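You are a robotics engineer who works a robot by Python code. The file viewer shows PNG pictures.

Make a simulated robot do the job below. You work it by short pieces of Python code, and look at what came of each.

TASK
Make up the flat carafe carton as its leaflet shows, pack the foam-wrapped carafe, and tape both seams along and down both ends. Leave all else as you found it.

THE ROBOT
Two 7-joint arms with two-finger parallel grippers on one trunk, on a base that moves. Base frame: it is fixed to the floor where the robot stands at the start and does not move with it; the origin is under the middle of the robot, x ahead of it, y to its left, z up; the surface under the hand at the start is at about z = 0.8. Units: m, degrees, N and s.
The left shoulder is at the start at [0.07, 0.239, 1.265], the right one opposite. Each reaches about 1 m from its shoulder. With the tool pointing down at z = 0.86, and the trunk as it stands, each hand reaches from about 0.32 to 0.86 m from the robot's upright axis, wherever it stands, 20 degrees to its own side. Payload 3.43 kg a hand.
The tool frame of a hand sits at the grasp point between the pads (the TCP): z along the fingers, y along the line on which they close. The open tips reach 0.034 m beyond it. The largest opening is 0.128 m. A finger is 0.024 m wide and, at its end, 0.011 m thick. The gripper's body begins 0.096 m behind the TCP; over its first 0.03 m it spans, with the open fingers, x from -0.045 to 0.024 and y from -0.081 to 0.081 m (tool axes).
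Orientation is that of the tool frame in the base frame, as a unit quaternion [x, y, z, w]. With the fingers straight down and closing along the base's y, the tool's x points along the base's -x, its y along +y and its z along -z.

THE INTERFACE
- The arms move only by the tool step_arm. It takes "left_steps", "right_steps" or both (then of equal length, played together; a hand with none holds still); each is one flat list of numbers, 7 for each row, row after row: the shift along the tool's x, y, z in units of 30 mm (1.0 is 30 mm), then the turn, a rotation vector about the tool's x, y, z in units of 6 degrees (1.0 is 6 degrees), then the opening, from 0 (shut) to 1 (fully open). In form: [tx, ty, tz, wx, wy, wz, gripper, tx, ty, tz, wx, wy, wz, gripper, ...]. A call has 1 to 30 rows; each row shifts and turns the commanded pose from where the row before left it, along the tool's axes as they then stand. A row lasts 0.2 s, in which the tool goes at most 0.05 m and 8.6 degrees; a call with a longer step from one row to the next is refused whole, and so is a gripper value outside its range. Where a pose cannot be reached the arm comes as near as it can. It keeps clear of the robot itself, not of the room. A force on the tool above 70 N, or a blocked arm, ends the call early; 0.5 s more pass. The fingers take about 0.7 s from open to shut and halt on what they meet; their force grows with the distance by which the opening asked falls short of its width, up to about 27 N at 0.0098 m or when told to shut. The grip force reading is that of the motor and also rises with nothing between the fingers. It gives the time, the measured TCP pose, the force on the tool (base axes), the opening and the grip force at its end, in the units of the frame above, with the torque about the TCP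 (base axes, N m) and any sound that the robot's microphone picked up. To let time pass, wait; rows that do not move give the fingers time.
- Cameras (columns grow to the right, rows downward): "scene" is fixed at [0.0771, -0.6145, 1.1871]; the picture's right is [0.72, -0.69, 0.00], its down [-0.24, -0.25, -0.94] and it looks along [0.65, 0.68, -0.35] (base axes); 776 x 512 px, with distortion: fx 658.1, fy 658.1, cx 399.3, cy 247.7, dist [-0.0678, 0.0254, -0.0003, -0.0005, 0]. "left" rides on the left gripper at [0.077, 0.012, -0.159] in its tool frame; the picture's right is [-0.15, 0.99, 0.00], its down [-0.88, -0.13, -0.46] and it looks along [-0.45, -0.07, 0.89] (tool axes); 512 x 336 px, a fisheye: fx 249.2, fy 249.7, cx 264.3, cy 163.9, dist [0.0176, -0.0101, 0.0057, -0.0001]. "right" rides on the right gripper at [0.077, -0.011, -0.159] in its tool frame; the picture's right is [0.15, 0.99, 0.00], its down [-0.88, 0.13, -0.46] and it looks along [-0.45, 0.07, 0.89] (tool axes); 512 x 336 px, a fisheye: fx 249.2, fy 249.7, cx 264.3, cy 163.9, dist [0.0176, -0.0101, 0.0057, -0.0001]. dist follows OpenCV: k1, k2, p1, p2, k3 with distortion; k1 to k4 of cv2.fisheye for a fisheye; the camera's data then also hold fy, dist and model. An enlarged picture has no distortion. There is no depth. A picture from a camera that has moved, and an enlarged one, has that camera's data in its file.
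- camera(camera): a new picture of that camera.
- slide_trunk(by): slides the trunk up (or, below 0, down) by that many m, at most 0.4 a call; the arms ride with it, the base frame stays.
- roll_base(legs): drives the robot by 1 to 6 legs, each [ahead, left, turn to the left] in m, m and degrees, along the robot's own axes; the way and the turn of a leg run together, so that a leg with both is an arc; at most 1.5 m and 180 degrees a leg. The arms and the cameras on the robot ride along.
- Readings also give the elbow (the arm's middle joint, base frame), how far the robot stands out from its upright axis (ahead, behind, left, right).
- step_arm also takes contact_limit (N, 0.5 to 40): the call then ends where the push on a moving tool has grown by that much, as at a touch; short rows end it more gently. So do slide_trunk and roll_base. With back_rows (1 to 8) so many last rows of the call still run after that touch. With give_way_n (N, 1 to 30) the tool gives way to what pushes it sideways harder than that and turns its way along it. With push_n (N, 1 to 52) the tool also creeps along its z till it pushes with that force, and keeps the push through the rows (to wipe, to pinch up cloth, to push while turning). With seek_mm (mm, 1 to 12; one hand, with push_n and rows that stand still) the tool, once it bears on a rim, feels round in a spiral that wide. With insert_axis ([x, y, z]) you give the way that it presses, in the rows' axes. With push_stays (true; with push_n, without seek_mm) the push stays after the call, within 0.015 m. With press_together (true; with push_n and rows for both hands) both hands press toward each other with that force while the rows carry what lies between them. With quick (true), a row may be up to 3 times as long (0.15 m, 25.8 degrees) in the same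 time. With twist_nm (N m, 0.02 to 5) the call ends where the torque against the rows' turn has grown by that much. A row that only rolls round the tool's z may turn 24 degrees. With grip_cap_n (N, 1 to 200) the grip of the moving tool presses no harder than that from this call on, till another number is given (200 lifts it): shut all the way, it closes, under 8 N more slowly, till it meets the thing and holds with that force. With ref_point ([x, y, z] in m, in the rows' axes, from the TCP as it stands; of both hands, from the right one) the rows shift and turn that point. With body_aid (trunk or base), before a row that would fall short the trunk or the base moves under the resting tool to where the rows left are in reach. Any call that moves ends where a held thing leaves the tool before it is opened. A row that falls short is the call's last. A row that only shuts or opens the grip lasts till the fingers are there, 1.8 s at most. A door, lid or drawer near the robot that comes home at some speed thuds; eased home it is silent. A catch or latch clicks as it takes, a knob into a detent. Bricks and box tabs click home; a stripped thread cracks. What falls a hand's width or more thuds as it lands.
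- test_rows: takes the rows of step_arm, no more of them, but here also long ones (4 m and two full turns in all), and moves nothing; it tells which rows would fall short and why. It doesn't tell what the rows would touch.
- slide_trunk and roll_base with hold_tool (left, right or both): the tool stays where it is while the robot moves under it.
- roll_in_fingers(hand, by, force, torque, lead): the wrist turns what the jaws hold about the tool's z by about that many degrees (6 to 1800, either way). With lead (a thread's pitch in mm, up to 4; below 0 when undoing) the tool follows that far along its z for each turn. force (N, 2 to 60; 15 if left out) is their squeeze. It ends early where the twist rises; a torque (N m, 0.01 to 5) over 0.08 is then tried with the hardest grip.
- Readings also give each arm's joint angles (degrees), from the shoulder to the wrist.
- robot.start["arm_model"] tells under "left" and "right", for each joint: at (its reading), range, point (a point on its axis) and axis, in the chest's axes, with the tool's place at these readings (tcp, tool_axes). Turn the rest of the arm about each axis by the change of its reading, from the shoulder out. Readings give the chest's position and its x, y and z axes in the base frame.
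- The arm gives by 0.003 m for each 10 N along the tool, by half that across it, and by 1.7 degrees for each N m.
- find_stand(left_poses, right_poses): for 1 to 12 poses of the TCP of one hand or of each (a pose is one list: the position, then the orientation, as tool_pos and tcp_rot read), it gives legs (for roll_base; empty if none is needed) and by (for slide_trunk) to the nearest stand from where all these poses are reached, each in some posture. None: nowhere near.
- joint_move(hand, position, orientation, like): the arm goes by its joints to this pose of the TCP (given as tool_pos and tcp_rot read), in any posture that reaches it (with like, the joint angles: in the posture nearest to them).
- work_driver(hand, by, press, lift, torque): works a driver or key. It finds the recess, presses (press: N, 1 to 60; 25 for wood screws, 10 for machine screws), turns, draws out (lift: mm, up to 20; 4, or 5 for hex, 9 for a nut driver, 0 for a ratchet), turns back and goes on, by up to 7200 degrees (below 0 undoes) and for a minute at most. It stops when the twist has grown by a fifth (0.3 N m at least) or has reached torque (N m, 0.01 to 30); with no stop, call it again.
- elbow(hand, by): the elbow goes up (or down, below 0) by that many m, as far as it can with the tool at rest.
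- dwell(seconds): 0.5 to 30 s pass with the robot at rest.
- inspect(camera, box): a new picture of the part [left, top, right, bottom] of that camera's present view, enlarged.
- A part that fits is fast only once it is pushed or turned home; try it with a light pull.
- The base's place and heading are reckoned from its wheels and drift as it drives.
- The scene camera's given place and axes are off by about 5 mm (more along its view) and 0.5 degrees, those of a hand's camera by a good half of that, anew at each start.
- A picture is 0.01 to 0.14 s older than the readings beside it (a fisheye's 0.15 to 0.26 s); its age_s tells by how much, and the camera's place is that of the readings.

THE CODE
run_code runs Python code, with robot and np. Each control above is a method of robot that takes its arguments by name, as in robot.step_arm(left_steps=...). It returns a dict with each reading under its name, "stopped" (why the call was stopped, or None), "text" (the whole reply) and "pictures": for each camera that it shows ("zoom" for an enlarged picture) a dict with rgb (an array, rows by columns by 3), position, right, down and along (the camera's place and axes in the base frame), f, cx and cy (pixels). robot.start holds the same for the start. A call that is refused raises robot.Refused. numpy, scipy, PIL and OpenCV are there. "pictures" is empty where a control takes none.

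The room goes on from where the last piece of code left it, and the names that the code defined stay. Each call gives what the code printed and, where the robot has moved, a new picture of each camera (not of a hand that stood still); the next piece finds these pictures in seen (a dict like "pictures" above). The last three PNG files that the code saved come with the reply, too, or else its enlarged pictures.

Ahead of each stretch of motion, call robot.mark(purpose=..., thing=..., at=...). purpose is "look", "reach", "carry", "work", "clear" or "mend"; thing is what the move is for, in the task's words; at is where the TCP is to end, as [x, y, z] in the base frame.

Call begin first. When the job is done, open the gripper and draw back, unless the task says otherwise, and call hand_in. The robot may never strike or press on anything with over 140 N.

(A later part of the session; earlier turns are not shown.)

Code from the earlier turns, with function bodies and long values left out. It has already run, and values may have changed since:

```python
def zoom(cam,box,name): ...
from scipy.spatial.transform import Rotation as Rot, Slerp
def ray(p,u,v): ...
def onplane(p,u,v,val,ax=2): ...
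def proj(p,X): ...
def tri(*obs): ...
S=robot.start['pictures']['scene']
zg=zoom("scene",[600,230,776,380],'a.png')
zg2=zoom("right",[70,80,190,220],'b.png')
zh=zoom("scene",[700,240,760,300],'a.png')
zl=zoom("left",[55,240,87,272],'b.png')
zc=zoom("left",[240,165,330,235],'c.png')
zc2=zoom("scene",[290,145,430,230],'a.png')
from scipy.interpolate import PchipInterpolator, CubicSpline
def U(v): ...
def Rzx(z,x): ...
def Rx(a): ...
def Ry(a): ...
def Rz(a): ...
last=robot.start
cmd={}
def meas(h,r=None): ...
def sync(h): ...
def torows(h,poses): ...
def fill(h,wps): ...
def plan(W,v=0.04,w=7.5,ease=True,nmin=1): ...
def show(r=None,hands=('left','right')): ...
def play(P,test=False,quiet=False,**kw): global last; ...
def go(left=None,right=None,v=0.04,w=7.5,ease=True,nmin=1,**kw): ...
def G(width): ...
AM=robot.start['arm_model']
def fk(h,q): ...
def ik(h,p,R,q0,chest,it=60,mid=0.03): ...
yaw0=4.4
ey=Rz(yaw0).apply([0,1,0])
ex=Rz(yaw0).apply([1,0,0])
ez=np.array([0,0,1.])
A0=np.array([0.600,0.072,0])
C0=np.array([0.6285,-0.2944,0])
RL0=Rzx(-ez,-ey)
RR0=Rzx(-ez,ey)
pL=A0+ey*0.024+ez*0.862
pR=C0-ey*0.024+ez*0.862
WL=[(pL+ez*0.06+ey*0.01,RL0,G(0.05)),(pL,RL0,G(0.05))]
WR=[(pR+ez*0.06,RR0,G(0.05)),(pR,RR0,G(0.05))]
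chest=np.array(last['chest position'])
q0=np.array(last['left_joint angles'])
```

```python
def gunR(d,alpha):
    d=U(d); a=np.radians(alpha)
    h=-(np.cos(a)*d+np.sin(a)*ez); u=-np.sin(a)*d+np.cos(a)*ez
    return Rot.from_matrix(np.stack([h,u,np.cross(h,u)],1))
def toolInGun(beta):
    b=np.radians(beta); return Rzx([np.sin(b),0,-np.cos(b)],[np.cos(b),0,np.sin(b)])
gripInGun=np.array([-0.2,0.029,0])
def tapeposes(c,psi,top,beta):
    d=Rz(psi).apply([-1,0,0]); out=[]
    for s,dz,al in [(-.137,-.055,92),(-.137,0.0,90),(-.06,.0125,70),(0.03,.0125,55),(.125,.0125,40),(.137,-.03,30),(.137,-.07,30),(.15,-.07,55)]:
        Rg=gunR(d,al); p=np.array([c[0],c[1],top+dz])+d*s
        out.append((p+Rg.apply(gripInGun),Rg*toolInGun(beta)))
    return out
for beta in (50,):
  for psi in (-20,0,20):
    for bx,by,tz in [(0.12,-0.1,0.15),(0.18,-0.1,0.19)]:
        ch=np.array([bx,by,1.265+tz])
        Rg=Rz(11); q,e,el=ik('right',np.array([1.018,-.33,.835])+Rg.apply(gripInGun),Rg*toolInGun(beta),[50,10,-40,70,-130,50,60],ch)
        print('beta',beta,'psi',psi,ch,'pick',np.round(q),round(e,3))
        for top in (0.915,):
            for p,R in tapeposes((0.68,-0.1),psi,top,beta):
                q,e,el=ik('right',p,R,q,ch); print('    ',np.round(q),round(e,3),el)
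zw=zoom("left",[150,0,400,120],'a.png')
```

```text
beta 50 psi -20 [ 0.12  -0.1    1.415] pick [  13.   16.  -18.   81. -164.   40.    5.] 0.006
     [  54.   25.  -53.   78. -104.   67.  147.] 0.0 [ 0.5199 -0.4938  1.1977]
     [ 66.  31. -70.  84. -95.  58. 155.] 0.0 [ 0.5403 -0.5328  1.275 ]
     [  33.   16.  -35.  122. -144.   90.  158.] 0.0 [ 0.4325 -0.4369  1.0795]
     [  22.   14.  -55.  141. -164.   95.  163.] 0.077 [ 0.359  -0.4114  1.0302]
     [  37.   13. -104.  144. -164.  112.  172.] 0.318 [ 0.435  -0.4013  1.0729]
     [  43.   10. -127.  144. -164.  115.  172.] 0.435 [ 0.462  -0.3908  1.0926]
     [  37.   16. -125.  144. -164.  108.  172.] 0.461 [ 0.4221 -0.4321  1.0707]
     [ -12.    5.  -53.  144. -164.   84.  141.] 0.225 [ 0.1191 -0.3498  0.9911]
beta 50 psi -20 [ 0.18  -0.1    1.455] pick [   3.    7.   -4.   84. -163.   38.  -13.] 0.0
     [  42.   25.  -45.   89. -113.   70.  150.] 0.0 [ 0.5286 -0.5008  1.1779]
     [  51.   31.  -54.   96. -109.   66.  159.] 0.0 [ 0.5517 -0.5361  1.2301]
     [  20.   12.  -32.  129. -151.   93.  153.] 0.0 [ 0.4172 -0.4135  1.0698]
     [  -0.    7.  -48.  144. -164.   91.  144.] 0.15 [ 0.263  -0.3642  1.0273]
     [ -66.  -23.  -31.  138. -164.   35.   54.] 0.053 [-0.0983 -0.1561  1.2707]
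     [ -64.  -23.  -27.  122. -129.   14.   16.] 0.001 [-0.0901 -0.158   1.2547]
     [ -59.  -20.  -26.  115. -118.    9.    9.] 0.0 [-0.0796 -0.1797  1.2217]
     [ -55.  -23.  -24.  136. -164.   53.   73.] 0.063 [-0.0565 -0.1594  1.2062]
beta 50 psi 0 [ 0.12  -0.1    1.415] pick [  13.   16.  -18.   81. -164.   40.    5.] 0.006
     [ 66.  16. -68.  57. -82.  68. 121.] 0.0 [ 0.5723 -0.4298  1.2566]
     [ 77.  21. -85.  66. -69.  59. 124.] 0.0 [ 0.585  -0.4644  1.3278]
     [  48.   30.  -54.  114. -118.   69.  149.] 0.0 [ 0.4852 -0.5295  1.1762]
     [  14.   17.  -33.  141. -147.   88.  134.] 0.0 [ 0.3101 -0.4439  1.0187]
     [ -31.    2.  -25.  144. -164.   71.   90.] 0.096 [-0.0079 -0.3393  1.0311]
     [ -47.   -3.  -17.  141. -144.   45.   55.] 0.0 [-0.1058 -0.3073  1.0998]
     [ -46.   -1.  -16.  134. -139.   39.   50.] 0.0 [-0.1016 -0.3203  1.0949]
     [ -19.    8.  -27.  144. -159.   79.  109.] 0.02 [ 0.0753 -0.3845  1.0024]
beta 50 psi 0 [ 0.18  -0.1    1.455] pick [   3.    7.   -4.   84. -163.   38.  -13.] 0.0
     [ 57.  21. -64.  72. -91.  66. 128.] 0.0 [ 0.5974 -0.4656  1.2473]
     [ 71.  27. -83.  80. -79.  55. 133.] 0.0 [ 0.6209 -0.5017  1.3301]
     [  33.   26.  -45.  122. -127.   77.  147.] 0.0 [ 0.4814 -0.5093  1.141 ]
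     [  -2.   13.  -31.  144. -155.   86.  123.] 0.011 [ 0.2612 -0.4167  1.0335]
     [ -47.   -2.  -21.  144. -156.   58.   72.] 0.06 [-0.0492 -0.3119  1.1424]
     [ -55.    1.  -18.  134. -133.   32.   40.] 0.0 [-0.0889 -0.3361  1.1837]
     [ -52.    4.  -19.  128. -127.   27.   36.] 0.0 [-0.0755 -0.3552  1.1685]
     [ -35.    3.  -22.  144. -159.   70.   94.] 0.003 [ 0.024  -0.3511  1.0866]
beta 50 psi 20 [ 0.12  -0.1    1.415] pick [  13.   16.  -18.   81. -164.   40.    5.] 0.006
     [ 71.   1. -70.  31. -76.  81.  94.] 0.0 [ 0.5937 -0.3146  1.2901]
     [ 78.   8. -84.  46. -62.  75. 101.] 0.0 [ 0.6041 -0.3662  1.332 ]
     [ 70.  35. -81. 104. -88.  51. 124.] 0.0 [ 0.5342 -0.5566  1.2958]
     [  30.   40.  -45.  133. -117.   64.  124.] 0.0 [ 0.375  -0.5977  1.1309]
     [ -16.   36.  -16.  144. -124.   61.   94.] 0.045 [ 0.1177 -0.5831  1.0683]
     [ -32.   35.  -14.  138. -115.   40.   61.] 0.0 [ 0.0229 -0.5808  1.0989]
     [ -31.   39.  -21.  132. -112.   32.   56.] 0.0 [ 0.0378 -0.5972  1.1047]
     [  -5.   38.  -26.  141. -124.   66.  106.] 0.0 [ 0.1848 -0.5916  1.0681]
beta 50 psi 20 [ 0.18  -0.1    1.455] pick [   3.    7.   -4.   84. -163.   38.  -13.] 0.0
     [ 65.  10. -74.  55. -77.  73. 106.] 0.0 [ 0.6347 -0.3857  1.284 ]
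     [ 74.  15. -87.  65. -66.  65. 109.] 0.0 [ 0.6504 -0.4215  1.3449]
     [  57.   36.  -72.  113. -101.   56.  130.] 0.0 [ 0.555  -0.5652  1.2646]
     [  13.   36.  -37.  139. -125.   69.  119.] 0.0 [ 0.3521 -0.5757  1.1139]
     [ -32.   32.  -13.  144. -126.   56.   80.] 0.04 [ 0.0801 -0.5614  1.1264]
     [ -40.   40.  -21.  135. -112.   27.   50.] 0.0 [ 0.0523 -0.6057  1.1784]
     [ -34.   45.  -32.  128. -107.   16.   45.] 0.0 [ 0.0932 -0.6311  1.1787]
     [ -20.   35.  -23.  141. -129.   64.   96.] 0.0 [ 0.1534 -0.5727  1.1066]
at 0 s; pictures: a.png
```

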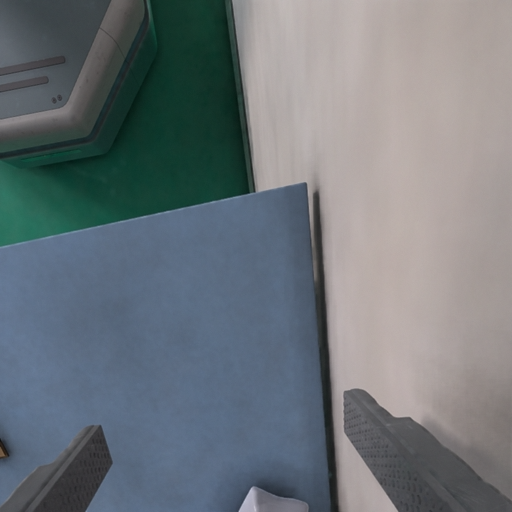

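```python
print('skirting foot',onplane(zw,248,190,0),onplane(zw,226,10,0))
print('table corner',onplane(zw,307,183,0.805),onplane(zw,324,480,0.805), tri((zw,307,183),(S,150,239)))
for ch in ([0.0065,0,1.455],[0.06,-0.08,1.455]):
    ch=np.array(ch); print(ch)
    q=q0.copy(); p0=cmd['left'][0]+ch-chest
    for s in np.linspace(0,1,7)[1:]:
        q,e,el=ik('left',p0+(pL-p0)*np.array([s,s*s,s]),Slerp([0,1],Rot.concatenate([cmd['left'][1],RL0]))(s),q,ch,mid=0.005); print(np.round(q),round(e,3),el)
    for p,R in [([0.6,0.08,0.84],Rx(-35)*RL0),([0.62,-0.1,0.94],Rx(-70)*RL0),([0.62,-0.01,0.94],Rx(-70)*RL0),([0.68,0.0,0.9],Rx(-90)*RL0)]:
        q,e,el=ik('left',p,R,q,ch,mid=0.005); print('  ',np.round(q),round(e,3),el)
```

```text
skirting foot [0.3994 0.4378 0.    ] [0.066 0.431 0.   ]
table corner [0.5037 0.4422 0.805 ] [0.8056 0.4455 0.805 ] (array([0.501 , 0.4426, 0.8117]), [0.0038, 0.0038])
[0.0065 0.     1.455 ]
[  64.  -23.   55.   96.  -67. -114.  -44.] 0.009 [0.4426 0.097  1.296 ]
[  53.  -23.   48.   96.  -56. -114.  -21.] 0.005 [0.4083 0.0948 1.2338]
[  43.  -23.   40.   95.  -46. -113.    5.] 0.001 [0.3644 0.0916 1.1799]
[  33.  -22.   30.   91.  -36. -110.   33.] 0.0 [0.3176 0.0937 1.1362]
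[  26.  -20.   18.   85.  -27. -104.   63.] 0.0 [0.2785 0.0997 1.107 ]
[ 23. -20.   8.  74. -21. -95.  93.] 0.0 [0.26   0.0982 1.0971]
   [ 23. -11.  16.  66.  18. -93.  85.] 0.0 [0.2689 0.1665 1.0818]
   [ 28. -16.  12.  55.  51. -87.  86.] 0.0 [0.2925 0.1305 1.1046]
   [ 26.  -4.   3.  58.  66. -88.  89.] 0.0 [0.2883 0.2131 1.0864]
   [ 37.  -2.  10.  24.  80. -90.  65.] 0.051 [0.3947 0.2397 1.1741]
[ 0.06  -0.08   1.455]
[  63.  -23.   55.   97.  -67. -115.  -45.] 0.009 [0.4939 0.0169 1.2912]
[  53.  -23.   49.   99.  -57. -115.  -24.] 0.008 [0.4584 0.015  1.2286]
[  42.  -23.   42.  100.  -47. -115.   -1.] 0.001 [0.4116 0.0124 1.1728]
[  32.  -22.   34.   98.  -37. -112.   25.] 0.0 [0.3595 0.0132 1.1278]
[  22.  -21.   24.   95.  -28. -107.   53.] 0.0 [0.3078 0.0212 1.093 ]
[ 16. -19.  15.  88. -23. -99.  80.] 0.0 [0.268  0.0268 1.0734]
   [  18.  -10.   25.   78.   17. -103.   77.] 0.0 [0.2831 0.1005 1.0611]
   [ 19. -13.  16.  72.  52. -99.  88.] 0.0 [0.2895 0.0693 1.0697]
   [ 18.   2.   5.  71.  70. -95.  92.] 0.0 [0.2856 0.1783 1.0581]
   [ 44.   6.  10.   2.  81. -95.  51.] 0.023 [0.4029 0.197  1.1312]
at 0 s; pictures: none, as the robot has not moved
```

```python
robot.mark(purpose="reach",thing="flat carafe carton",at=list(map(float,pL)))
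last=robot.roll_base(legs=[[0.07,-0.08,0]]); print(last['text'])
last=robot.slide_trunk(by=0.16,hold_tool='both'); print(last['text'])
sync('left');sync('right')
p0=cmd['left'][0]
WL=[(p0+(pL-p0)*np.array([0.6,0.5,0.62]),Slerp([0,1],Rot.concatenate([cmd['left'][1],RL0]))(0.6),G(0.07)),(pL,RL0,G(0.05))]
p0=cmd['right'][0]
WR=[(p0+(pR-p0)*np.array([0.65,0.65,0.45]),Slerp([0,1],Rot.concatenate([cmd['right'][1],RR0]))(0.6),G(0.07)),(pR,RR0,G(0.05))]
go(WL,WR,test=True)
```

```text
time_s: 1.9
left_tool_pos: [0.7006, 0.2755, 1.0615]
left_tcp_rot: [0.002, 1.0, 0.0, -0.001]
left_force: [0.2, -0.4, 0.0]
left_wrist_torque: [-0.04, -0.02, -0.01]
left_grip_width: 0.1279
left_gripper_force: 0.0
left_joint angles: [72.8, -23.8, 57.8, 95.5, -75.0, -115.5, -63.8]
left_elbow: [0.532, 0.0122, 1.1612]
right_tool_pos: [0.7793, -0.1774, 1.02]
right_tcp_rot: [0.002, 1.0, 0.0, 0.0]
right_force: [-0.2, -0.3, 0.2]
right_wrist_torque: [-0.01, -0.05, 0.0]
right_grip_width: 0.1282
right_gripper_force: 0.0
right_joint angles: [83.7, 19.4, -79.5, 75.0, -98.1, 96.4, -125.4]
right_elbow: [0.5515, -0.429, 1.2246]
trunk travel left (down, up): [-0.745, 0.195]
robot x, y, heading: [0.0727, -0.0749, -0.0]
stands out: [0.763, 0.299, 0.435, 0.431]
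chest position: [0.0753, -0.0768, 1.2649]
chest axes: [[1.0, -0.003, -0.0046], [0.003, 1.0, -0.0002], [0.0046, 0.0001, 1.0]]
time_s: 3.2
left_tool_pos: [0.7017, 0.2746, 1.0605]
left_tcp_rot: [0.002, 1.0, 0.0, -0.001]
left_force: [0.8, -0.4, 0.5]
left_wrist_torque: [-0.02, -0.01, 0.01]
left_grip_width: 0.1279
left_gripper_force: 0.1
left_joint angles: [69.1, -23.7, 57.5, 95.7, -71.4, -114.2, -62.4]
left_elbow: [0.5207, 0.0173, 1.1716]
left hand out of reach, approached as far as the arm can: row 1
right_tool_pos: [0.7781, -0.1768, 1.0185]
right_tcp_rot: [0.002, 1.0, 0.0, 0.0]
right_force: [0.0, 0.0, -0.1]
right_wrist_torque: [0.0, 0.01, -0.01]
right_grip_width: 0.1282
right_gripper_force: 0.2
right_joint angles: [81.3, 19.4, -80.7, 74.7, -99.8, 93.9, -125.7]
right_elbow: [0.5519, -0.4292, 1.2415]
trunk travel left (down, up): [-0.781, 0.159]
robot x, y, heading: [0.0726, -0.0748, -0.0]
stands out: [0.764, 0.299, 0.435, 0.431]
chest position: [0.0768, -0.0779, 1.2985]
chest axes: [[1.0, -0.0031, -0.0052], [0.0031, 1.0, 0.0003], [0.0052, -0.0003, 1.0]]
left hand would fall short: row 2, 3, 4, 5, 6, 7, 8, 9, 10, 11, 12, 13, 14, 15 (row 2: joint 2, 6 at its end (1 is at the shoulder); short by 0.009 m and 3.0 degrees; another posture of the arm reaches the last pose; with body_aid the robot looks for a place from which the rows are in reach)
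at 3 s; pictures: scene, right, left
```

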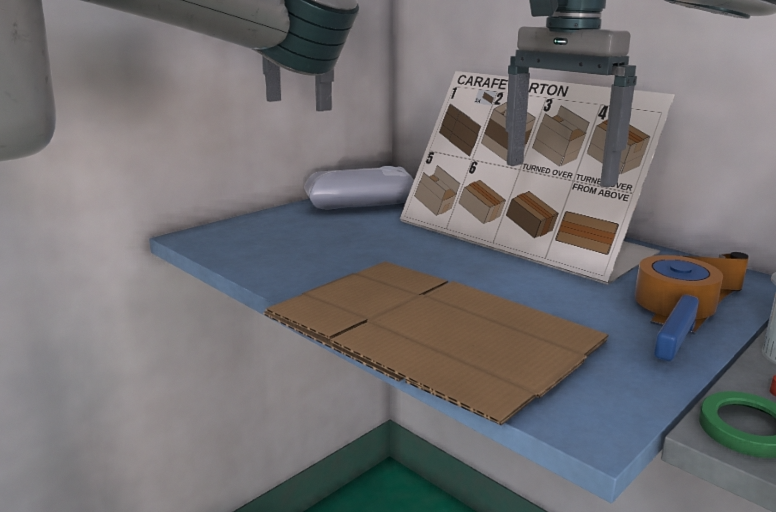

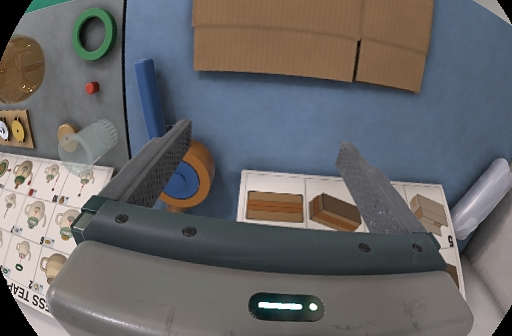

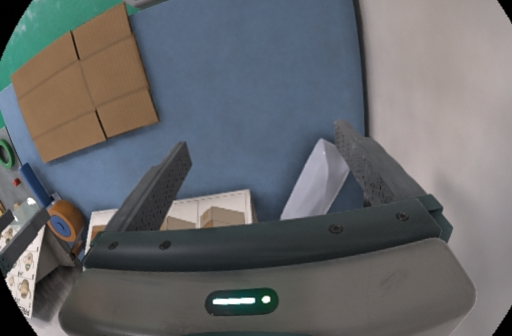

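```python
g1=zoom("right",[120,50,230,220],'a.png')
c1=zoom("left",[270,130,370,230],'b.png')
l1=zoom("scene",[440,85,560,175],'c.png')
```

```text
at 3 s; pictures: a.png, b.png, c.png
```

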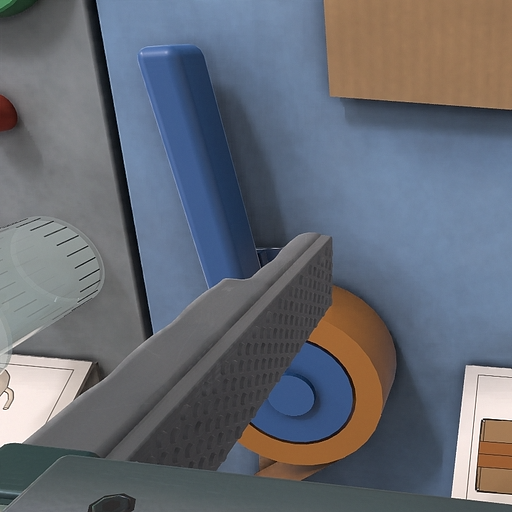

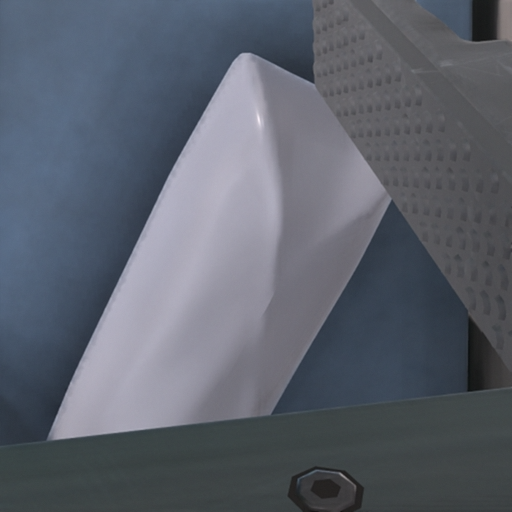

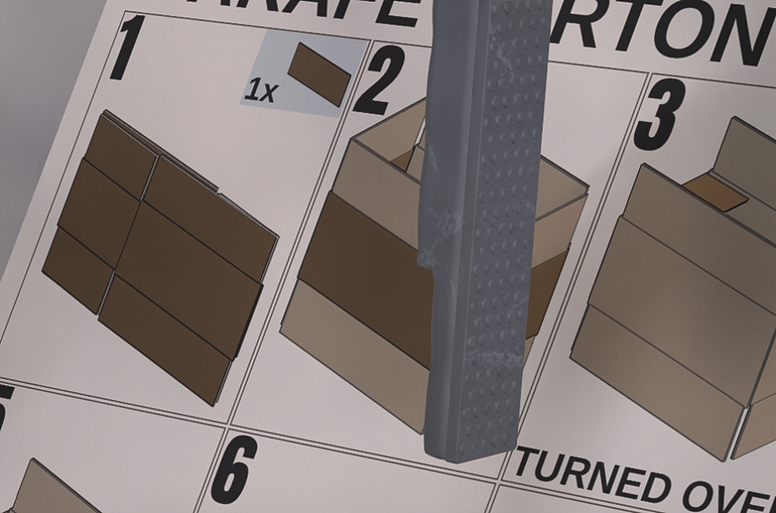

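```python
robot.mark(purpose="reach",thing="flat carafe carton",at=list(map(float,pL)))
last=robot.slide_trunk(by=0.12); sync('left');sync('right'); show()
ch=np.array(last['chest position']); q0=np.array(last['left_joint angles'])
tg=pL+ez*0.07+ey*0.01
q,e,el=ik('left',tg,RL0,[20,-10,0,90,-10,-100,90],ch,mid=0.02); print(q,e,el)
for s in np.linspace(0,1,6): print(fk('left',q0+(q-q0)*s)[0]+ch)
if e<0.003 and el[1]<0.33:
    last=robot.joint_move(hand='left',position=list(map(float,tg)),orientation=list(map(float,RL0.as_quat())),like=list(map(float,q)))
    cmd['left']=(tg,RL0,1.0); show()
```

```text
t 5.4 stopped: None {}
  left [0.7013 0.2739 1.1795] err mm [0. 0. 0.] rot [0. 0. 0.] F [-0.5, -0.5, -0.4] M [0.02, 0.01, -0.03] w 0.1279 0.1 
     q [68.7, -23.8, 57.5, 95.9, -71.1, -114.1, -62.4] elb [0.5223, 0.0155, 1.2906]
  right [ 0.7801 -0.1785  1.1381] err mm [0. 0. 0.] rot [0. 0. 0.] F [-0.2, 1.2, 0.0] M [0.02, -0.01, -0.01] w 0.1282 0.1 
     q [81.0, 19.4, -80.6, 74.7, -100.0, 93.7, -125.8] elb [0.5514, -0.4277, 1.3626]
[  16.4053  -16.1462    7.8398  104.6339  -20.1085 -115.       81.4859] 0.02209237362538067 [0.2916 0.0488 1.0357]
[0.6975 0.276  1.1872]
[0.7013 0.2746 1.1454]
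[0.6998 0.2574 1.0998]
[0.6883 0.2232 1.0484]
[0.6607 0.1727 0.9915]
[0.6103 0.1088 0.9327]
at 5 s; pictures: scene, right, left
```

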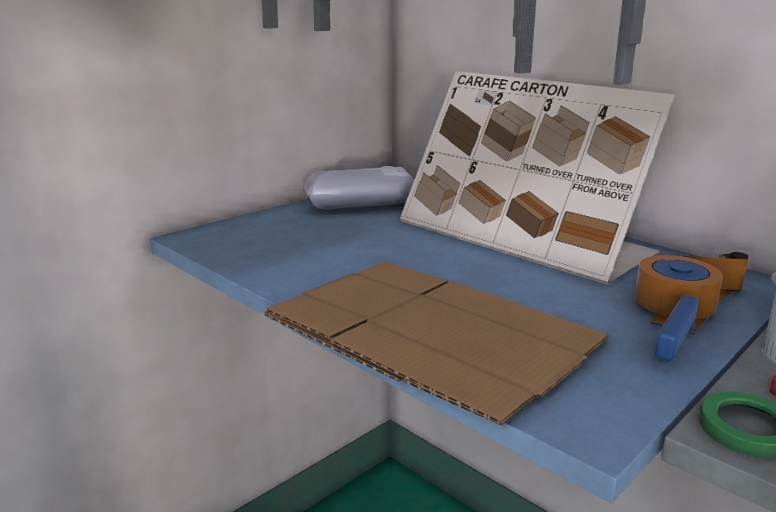

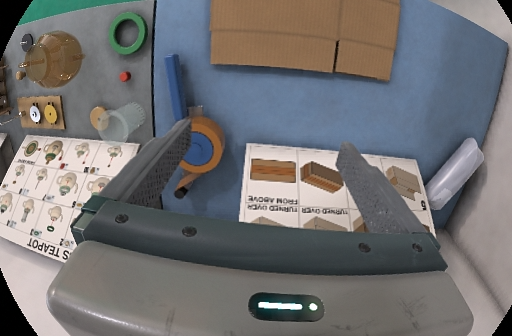

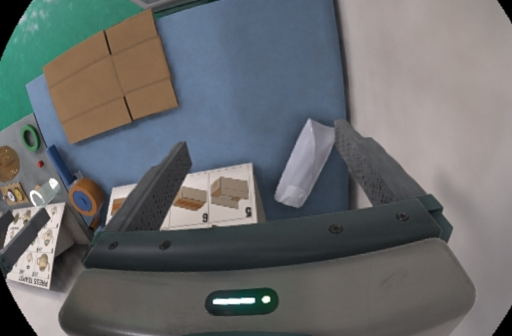

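```python
g2=zoom("right",[155,105,245,205],'a.png')
c2=zoom("left",[260,115,350,215],'b.png')
l1=zoom("scene",[400,65,680,285],'c.png')
for tg in (pL+ez*0.03,pL):
  for seed in ([30,10,-35,90,20,-100,110],[45,20,-55,90,45,-100,130]):
    q,e,el=ik('left',tg,RL0,seed,ch,mid=0.0); print(q,e,el)
for s in np.linspace(0,1,6): print(fk('left',q0+(q-q0)*s)[0]+ch)
```

```text
[  19.2901   13.5158  -26.4796   99.879    21.7551 -110.8695  124.4003] 7.836041547409237e-16 [0.3104 0.2481 1.0364]
[ 31.966   28.1664 -51.8303  99.8744  42.3126 -98.2783 144.9238] 2.8135549661730983e-16 [0.3672 0.3418 1.1034]
[  18.1941   13.4647  -27.2314   96.2175   20.8207 -106.2582  123.5513] 2.6346558576740357e-16 [0.3028 0.2474 1.033 ]
[ 30.6909  27.4933 -52.8325  96.2129  40.6311 -94.4911 143.4353] 2.235302324981976e-16 [0.3608 0.3369 1.0963]
[0.6975 0.276  1.1872]
[0.7737 0.3303 1.2508]
[0.8348 0.2991 1.2797]
[0.8552 0.2065 1.2142]
[0.7869 0.1183 1.0503]
[0.5982 0.0959 0.862 ]
at 5 s; pictures: a.png, b.png, c.png
```

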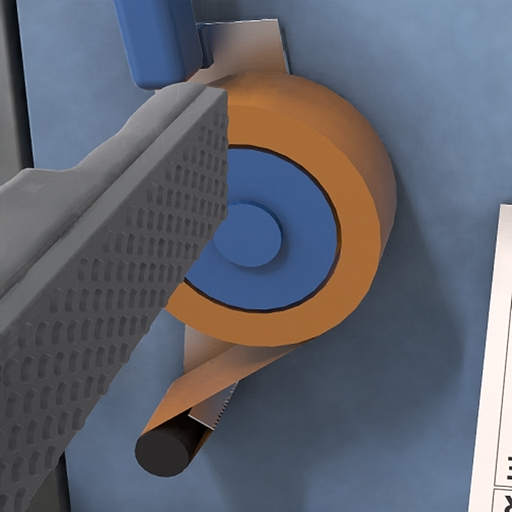

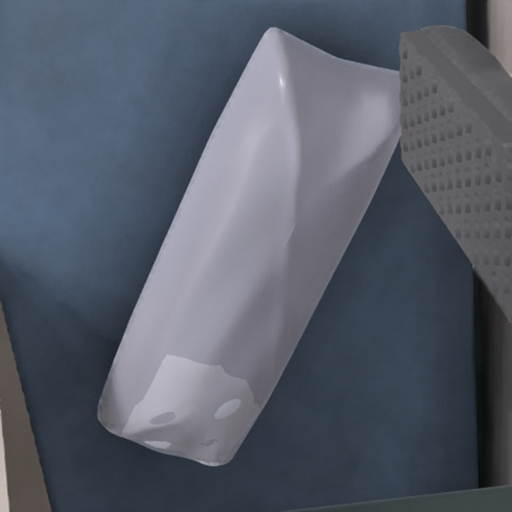

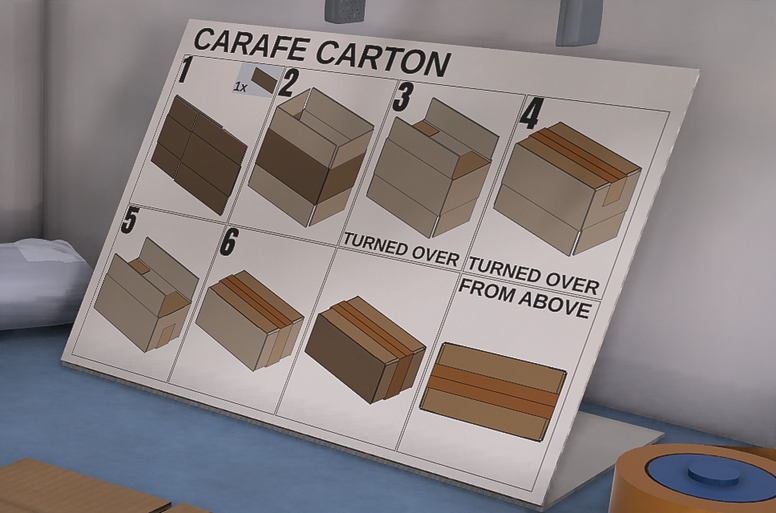

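```python
tg=pL+ez*0.02
q,e,el=ik('left',tg,RL0,[18,8,-20,98,14,-110,118],ch,mid=0.0); print(q,e,el)
path=np.array([fk('left',q0+(q-q0)*s)[0]+ch for s in np.linspace(0,1,8)]); print(path)
assert path[:,1].max()<0.325
robot.mark(purpose="reach",thing="flat carafe carton",at=list(map(float,pL)))
last=robot.joint_move(hand='left',position=list(map(float,tg)),orientation=list(map(float,RL0.as_quat())),like=list(map(float,q)))
cmd['left']=(tg,RL0,1.0); show(); sync('left')
p0=cmd['right'][0]
WR=[(p0+(pR-p0)*np.array([0.7,0.7,0.5]),Slerp([0,1],Rot.concatenate([cmd['right'][1],RR0]))(0.6),G(0.07)),(pR,RR0,G(0.05))]
WL=[(pL+ez*0.008,RL0,G(0.07)),(pL,RL0,G(0.05))]
robot.mark(purpose="reach",thing="flat carafe carton",at=list(map(float,pR)))
go(WL,WR)
```

```text
[  16.7047    8.5797  -20.3486   98.6996   14.6333 -111.4152  117.3124] 1.5893659151710544e-16 [0.2957 0.2148 1.0245]
[[0.6975 0.276  1.1872]
 [0.7233 0.3009 1.1818]
 [0.7461 0.3058 1.1709]
 [0.7622 0.289  1.1472]
 [0.7646 0.2525 1.1047]
 [0.7438 0.2023 1.0421]
 [0.6904 0.1469 0.9641]
 [0.5982 0.0959 0.882 ]]
t 10.8 stopped: None {}
  left [0.5987 0.0961 0.8819] err mm [ 0.5  0.2 -0.1] rot [ 0.   0.  -0.1] F [-1.2, -0.6, 0.8] M [-0.03, 0.0, -0.01] w 0.1279 0.2 
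     q [16.4, 7.5, -18.6, 99.7, 12.9, -112.3, 115.6] elb [0.2904, 0.2084, 1.0194]
  right [ 0.7786 -0.1779  1.139 ] err mm [-1.5  0.6  0.9] rot [-0.  -0.1  0. ] F [0.2, -0.3, -0.1] M [-0.01, -0.02, 0.0] w 0.1282 0.1 
     q [81.1, 19.3, -80.6, 74.5, -99.9, 93.8, -125.8] elb [0.5514, -0.4277, 1.3626]
t 14.8 stopped: None {"left joints allow a turn about the tool's z of": [340.0, -70.0], "right joints allow a turn about the tool's z of": [250.0, -140.0]}
  left [0.5964 0.0957 0.8617] err mm [-1.8 -0.2 -0.3] rot [-0.3  0.1  0.1] F [-0.9, -0.1, 0.8] M [0.01, -0.03, 0.01] w 0.0494 0.1 
     q [15.5, 7.3, -18.5, 97.1, 12.6, -109.1, 115.0] elb [0.2844, 0.2081, 1.0172]
  right [ 0.6281 -0.3157  0.8643] err mm [-2.2  2.6  2.3] rot [ 0.1  0.1 -0.1] F [0.2, -0.3, -0.7] M [0.02, 0.0, 0.03] w 0.049 0.1 
     q [50.6, 39.0, -80.5, 92.5, -121.4, 75.7, -39.7] elb [0.4134, -0.5606, 1.2026]
at 15 s; pictures: scene, right, left
```

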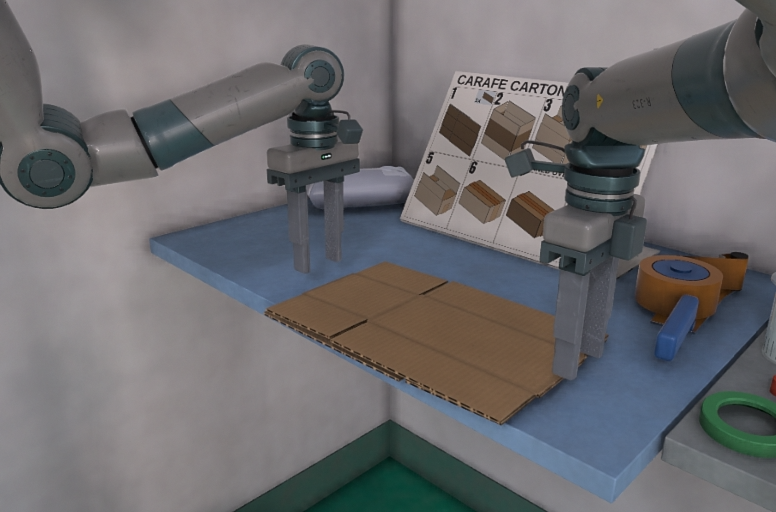

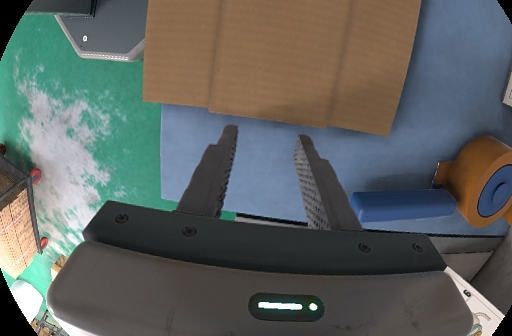

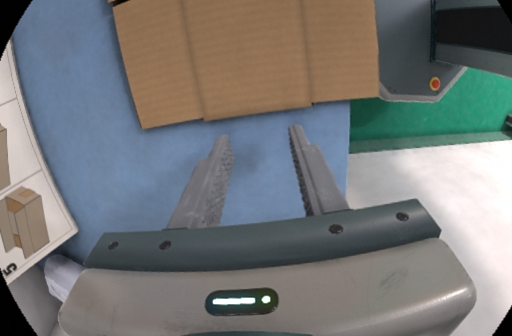

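```python
print('R fold',onplane(seen['right'],209,113,0.813),onplane(seen['right'],326,128,0.813))
print('L fold',onplane(seen['left'],204,121,0.813),onplane(seen['left'],312,106,0.813))
print('R flap',onplane(seen['right'],144,101,0.813),onplane(seen['right'],389,135,0.813))
print('L flap',onplane(seen['left'],142,128,0.813),onplane(seen['left'],379,96,0.813))
sync('left');sync('right')
a=zoom('right',[170,80,370,180],'a.png'); b=zoom('left',[160,80,360,180],'b.png')
```

```text
R fold [ 0.5765 -0.3074  0.813 ] [ 0.6813 -0.2976  0.813 ]
L fold [0.6495 0.0762 0.813 ] [0.5541 0.0695 0.813 ]
R flap [ 0.5133 -0.3071  0.813 ] [ 0.7462 -0.2877  0.813 ]
L flap [0.7124 0.0763 0.813 ] [0.4914 0.0614 0.813 ]
at 15 s; pictures: a.png, b.png
```

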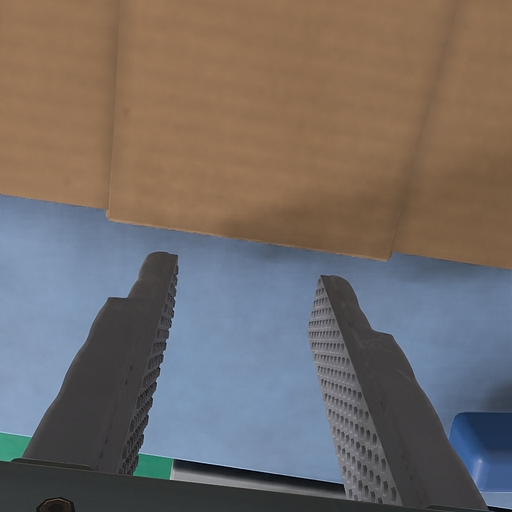

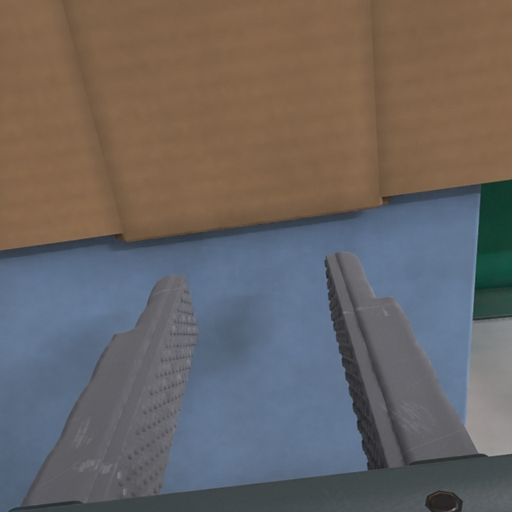

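```python
pR=np.array([0.631,-0.324,0.85]); pL=np.array([0.6,0.094,0.85])
robot.mark(purpose="reach",thing="flat carafe carton",at=[0.631,-0.324,0.836])
go([(pL,RL0,None)],[(pR,RR0,None)],nmin=2,quiet=True)
r=go([(pL-ez*0.02,RL0,None)],[(pR-ez*0.02,RR0,None)],v=0.002,ease=False,contact_limit=4)
print(r['text'])
```

```text
t 18.6 stopped: stopped in row 11 (left hand): the force on the tool changed by as much as was asked; the commanded pose now lies on the row's line, as far along as the tool got {"left joints allow a turn about the tool's z of": [340.0, -70.0], "right joints allow a turn about the tool's z of": [250.0, -140.0], 'stopped in row 11 (left hand)': "the force on the tool changed by as much as was asked; the commanded pose now lies on the row's line, as far along as the tool got"}
  left [0.6007 0.0952 0.8335] err mm [0.7 1.2 3.5] rot [ 0.2 -0.2 -0. ] F [-0.3, 0.3, -0.4] M [-0.01, 0.02, -0.03] w 0.0494 0.0 
     q [15.0, 6.9, -18.9, 93.0, 11.4, -104.5, 114.3] elb [0.281, 0.2015, 1.0121]
  right [ 0.632  -0.325   0.8336] err mm [ 1.  -1.   3.6] rot [ 0.1  0.1 -0.1] F [-0.2, 0.5, 0.7] M [0.0, 0.02, -0.02] w 0.0492 0.3 
     q [49.0, 38.1, -81.0, 87.7, -122.1, 72.3, -42.4] elb [0.4134, -0.5603, 1.1897]
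time_s: 18.6
left_tool_pos: [0.6007, 0.0952, 0.8335]
left_tcp_rot: [0.734, -0.68, 0.0, -0.002]
left_force: [-0.3, 0.3, -0.4]
left_wrist_torque: [-0.01, 0.02, -0.03]
left_grip_width: 0.0494
left_gripper_force: 0.0
left_joint angles: [15.0, 6.9, -18.9, 93.0, 11.4, -104.5, 114.3]
left_elbow: [0.281, 0.2015, 1.0121]
right_tool_pos: [0.632, -0.325, 0.8336]
right_tcp_rot: [0.68, 0.733, 0.0, -0.001]
right_force: [-0.2, 0.5, 0.7]
right_wrist_torque: [0.0, 0.02, -0.02]
right_grip_width: 0.0492
right_gripper_force: 0.3
right_joint angles: [49.0, 38.1, -81.0, 87.7, -122.1, 72.3, -42.4]
right_elbow: [0.4134, -0.5603, 1.1897]
left joints allow a turn about the tool's z of: [340.0, -70.0]
right joints allow a turn about the tool's z of: [250.0, -140.0]
trunk travel left (down, up): [-0.901, 0.039]
robot x, y, heading: [0.0726, -0.0748, -0.0]
stands out: [0.629, 0.299, 0.348, 0.558]
chest position: [0.0747, -0.0789, 1.4203]
chest axes: [[1.0, -0.0031, -0.0035], [0.0031, 1.0, 0.0007], [0.0035, -0.0007, 1.0]]
stopped in row 11 (left hand): the force on the tool changed by as much as was asked; the commanded pose now lies on the row's line, as far along as the tool got
at 19 s; pictures: scene, right, left
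```

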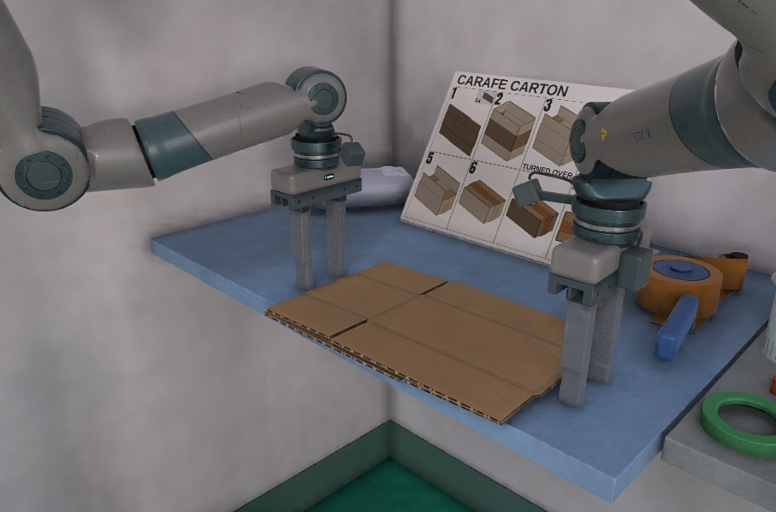

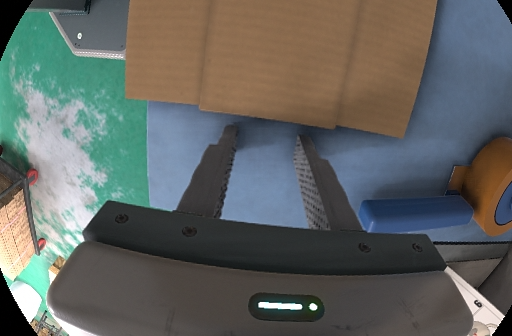

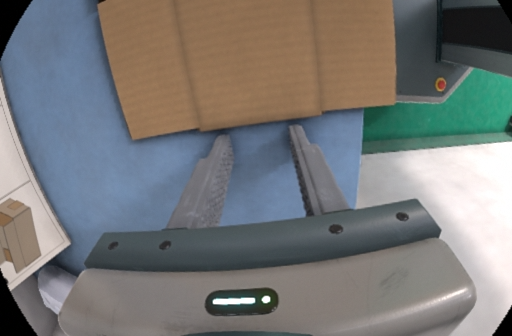

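```python
TZ=0.7995
pl=cmd['left'][0]+ez*0.0008; pr=cmd['right'][0]+ez*0.0008
robot.mark(purpose="work",thing="flat carafe carton",at=list(map(float,pr+ey*0.013)))
r=go([(pl-ey*0.002,RL0,None),(pl-ey*0.018,RL0,None)],[(pr+ey*0.002,RR0,None),(pr+ey*0.018,RR0,None)],v=0.002,ease=False,contact_limit=6)
a=zoom('scene',[255,240,385,330],'a.png'); b=zoom('scene',[480,340,620,435],'b.png')
```

```text
t 21.1 stopped: stopped in row 10 (left hand): the force on the tool changed by as much as was asked; the commanded pose now lies on the row's line, as far along as the tool got {"left joints allow a turn about the tool's z of": [340.0, -60.0], "right joints allow a turn about the tool's z of": [250.0, -140.0], 'stopped in row 10 (left hand)': "the force on the tool changed by as much as was asked; the commanded pose now lies on the row's line, as far along as the tool got"}
  left [0.6026 0.0837 0.8352] err mm [0.5 6.4 0.9] rot [ 0.7 -0.1 -0.1] F [-0.6, 0.0, -0.6] M [-0.02, 0.0, 0.01] w 0.0494 0.2 
     q [15.5, 5.8, -19.6, 92.3, 10.2, -104.9, 114.9] elb [0.283, 0.1925, 1.0147]
  right [ 0.6309 -0.3138  0.8342] err mm [ 0.3 -6.7 -0.2] rot [-0.3 -0.2  0.1] F [-1.1, -1.5, 0.4] M [-0.04, 0.0, -0.04] w 0.049 0.1 
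     q [49.1, 36.9, -81.3, 88.0, -123.1, 73.2, -41.0] elb [0.4134, -0.5486, 1.187]
at 21 s; pictures: scene, right, left, a.png, b.png
```

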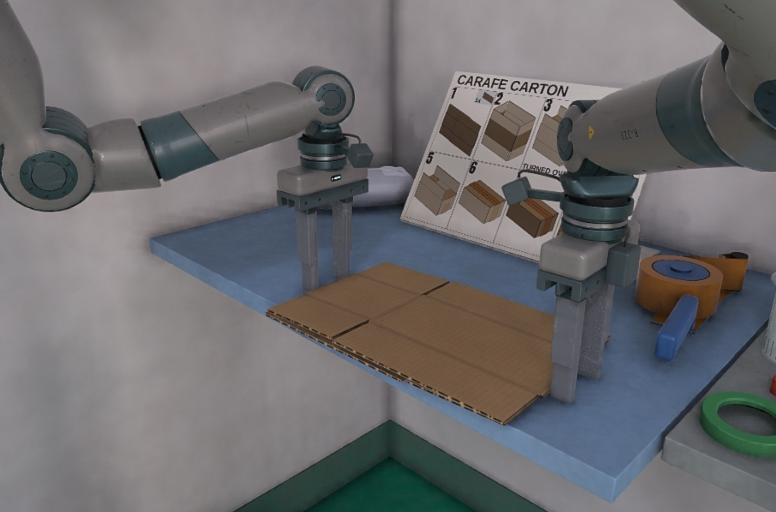

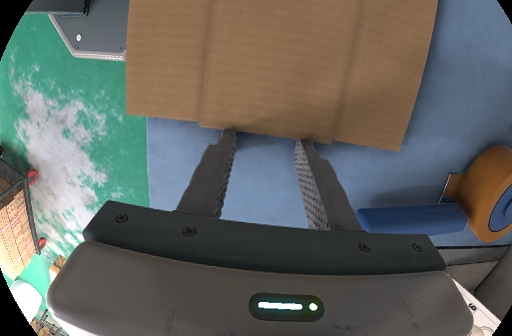

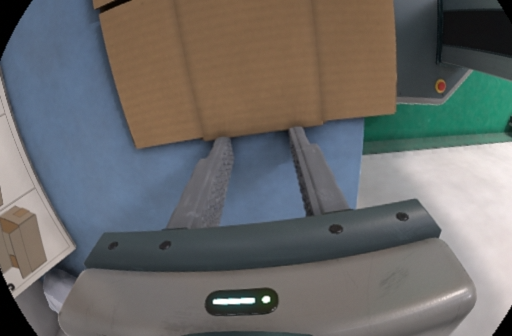

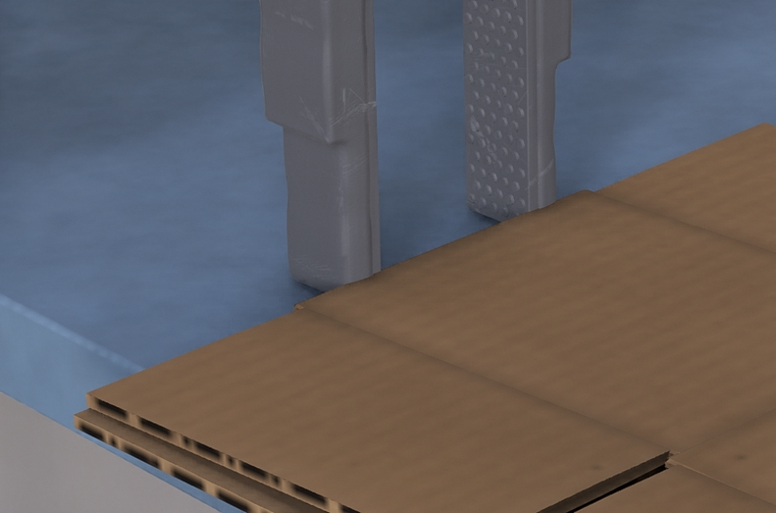

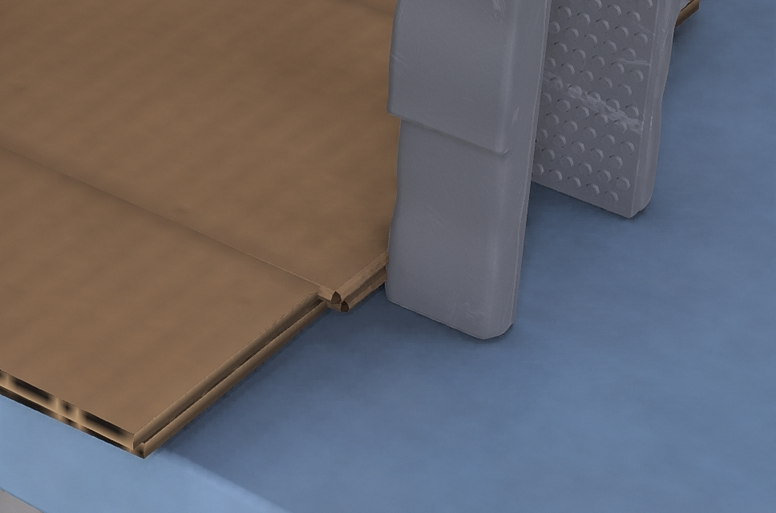

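```python
Lc,Wc=0.244,0.127
pl0=cmd['left'][0].copy(); pl0[2]=0.8342; pr0=cmd['right'][0].copy()
offR=ey*0.012-ez*0.025   # TCP -> contact point on the right fingers
Cc0=pr0+offR
def rpose(th,lean,pre=0.004,dz=0):
    t=np.radians(th); t0=np.radians(3)
    C=Cc0+ey*(Wc*(np.cos(t0)-np.cos(t))+pre)+ez*(Wc*(np.sin(t)-np.sin(t0))+dz)
    Q=Rot.from_rotvec(-ex*np.radians(lean))
    return (C-Q.apply(offR),Q*RR0,None)
WR=[rpose(3,0,0.0025),rpose(3.5,0,0.003),rpose(5,0,.003),rpose(8,0,.003),rpose(12,1,.003),rpose(18,3,.003),rpose(26,6,.003),rpose(35,9,.003)]
WL=[(pl0-ey*0.0015,RL0,G(0.05))]*len(WR)
WR=[(a,b,G(0.05)) for a,b,c in WR]
robot.mark(purpose="work",thing="flat carafe carton",at=list(map(float,WR[-1][0])))
r=play({'left':WL,'right':WR})
```

```text
t 23.1 stopped: None {"left joints allow a turn about the tool's z of": [340.0, -60.0], "right joints allow a turn about the tool's z of": [230.0, -150.0]}
  left [0.6016 0.0896 0.835 ] err mm [-1.1  7.4  0.8] rot [1.  0.4 0.2] F [-1.7, 20.2, 3.8] M [0.53, 0.08, -0.28] w 0.0494 1.0 
     q [15.6, 6.0, -19.2, 92.0, 10.2, -105.1, 114.6] elb [0.2864, 0.1954, 1.0187]
  right [ 0.6296 -0.2963  0.9043] err mm [  1.  -12.3   2.3] rot [-1.4 -0.4 -0.1] F [2.2, -24.6, 4.5] M [-0.68, -0.13, 0.05] w 0.0494 0.8 
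     q [55.2, 34.2, -83.4, 96.2, -125.9, 89.0, -30.9] elb [0.4466, -0.533, 1.2115]
at 23 s; pictures: scene, right, left
```

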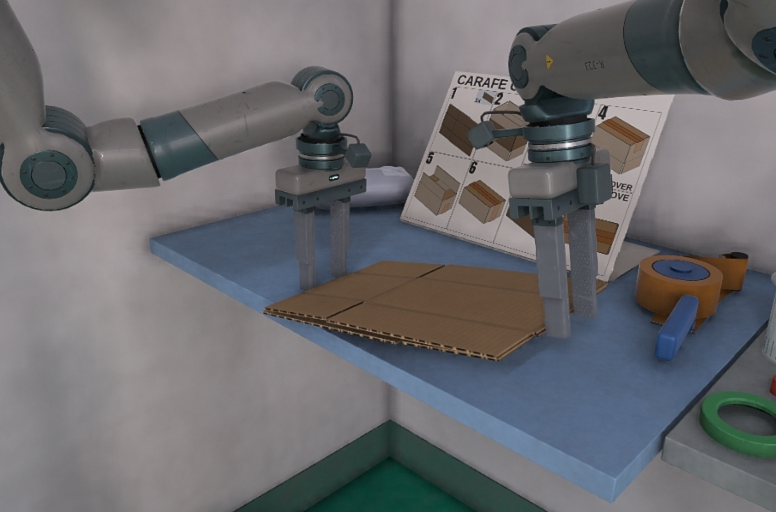

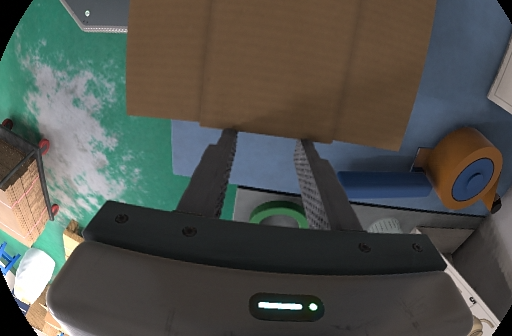

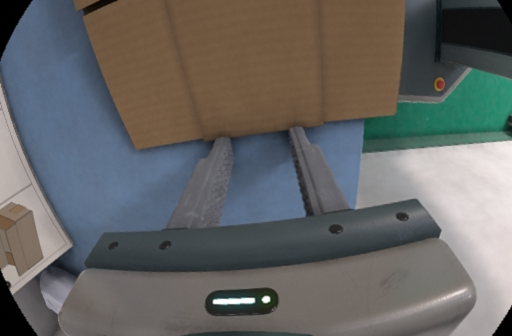

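```python
a=zoom('scene',[255,270,405,370],'a.png'); b=zoom('scene',[380,290,580,400],'b.png')
```

```text
at 23 s; pictures: a.png, b.png
```

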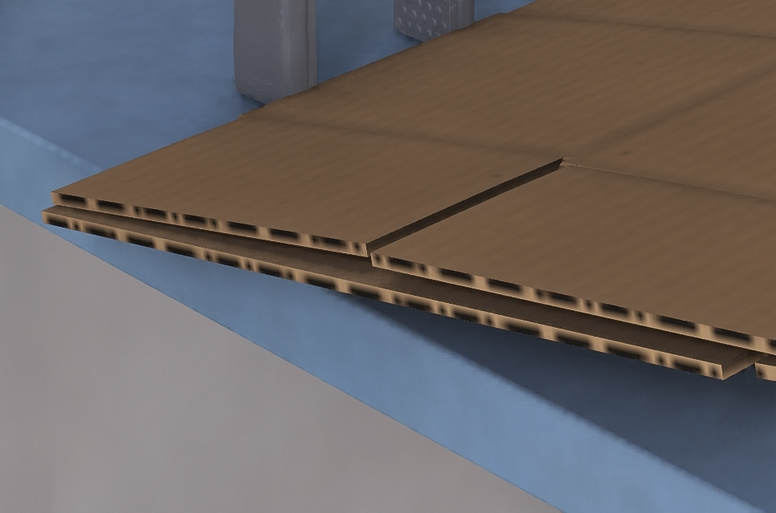

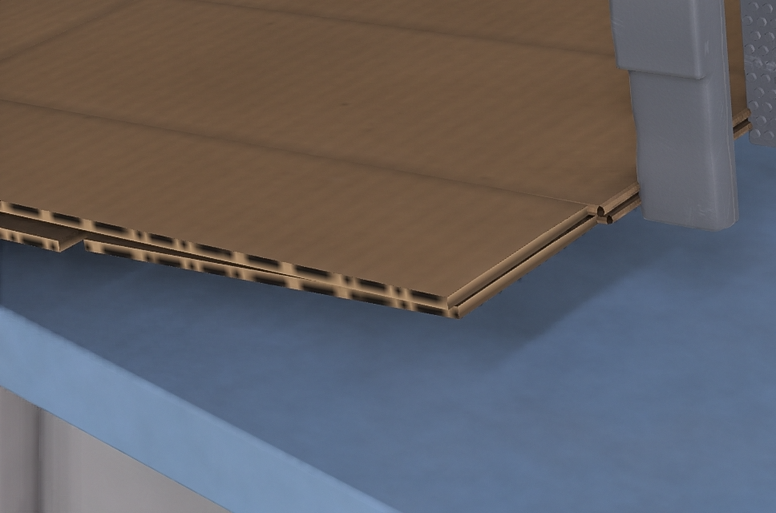

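```python
WR=[rpose(28,6,.002),rpose(20,3,.002),rpose(12,1,.002),rpose(6,0,.002),rpose(3,0,.002),rpose(3,0,-0.002),rpose(3,0,-0.012,0.004)]
WR=[(a,b,G(0.05)) for a,b,c in WR]
WL=[(pl0-ey*0.0015,RL0,G(0.05))]*5+[(pl0+ey*0.001,RL0,G(0.05)),(pl0+ey*0.004+ez*0.004,RL0,G(0.05))]
robot.mark(purpose="mend",thing="flat carafe carton",at=list(map(float,WR[-1][0])))
r=play({'left':WL,'right':WR})
def pitchR(a): # right hand pointing ahead, a degrees below level, jaws one over the other
    return Rzx(ex*np.cos(np.radians(a))-ez*np.sin(np.radians(a)),ey)
go(right=[([0.56,-0.31,0.89],pitchR(65),G(0.04)),([0.45,-0.205,0.85],pitchR(25),G(0.03))],test=True)
a=zoom('scene',[380,350,520,435],'a.png')
```

```text
t 25.2 stopped: None {"left joints allow a turn about the tool's z of": [340.0, -60.0], "right joints allow a turn about the tool's z of": [250.0, -140.0]}
  left [0.6029 0.0865 0.8359] err mm [ 0.6 -1.2 -2.3] rot [-0.6  0.2  0.4] F [-0.6, 0.5, -1.1] M [0.0, -0.03, 0.02] w 0.0494 0.1 
     q [15.3, 5.9, -18.6, 92.9, 11.2, -105.1, 114.6] elb [0.2814, 0.1925, 1.017]
  right [ 0.6298 -0.3248  0.8381] err mm [-2.   1.  -0.1] rot [ 0.2 -0.1  0.5] F [-0.3, 1.3, 0.6] M [0.01, 0.03, -0.01] w 0.0493 0.0 
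     q [49.2, 38.4, -80.9, 88.6, -121.9, 72.7, -42.5] elb [0.4122, -0.5571, 1.1924]
right hand would fall short: row 5, 6, 7, 8, 9, 10, 11 (row 5: joint 5 at its end (1 is at the shoulder); short by 0.003 m and 1.0 degrees; another posture of the arm reaches the last pose; with body_aid the robot looks for a place from which the rows are in reach)
at 25 s; pictures: scene, right, left, a.png
```

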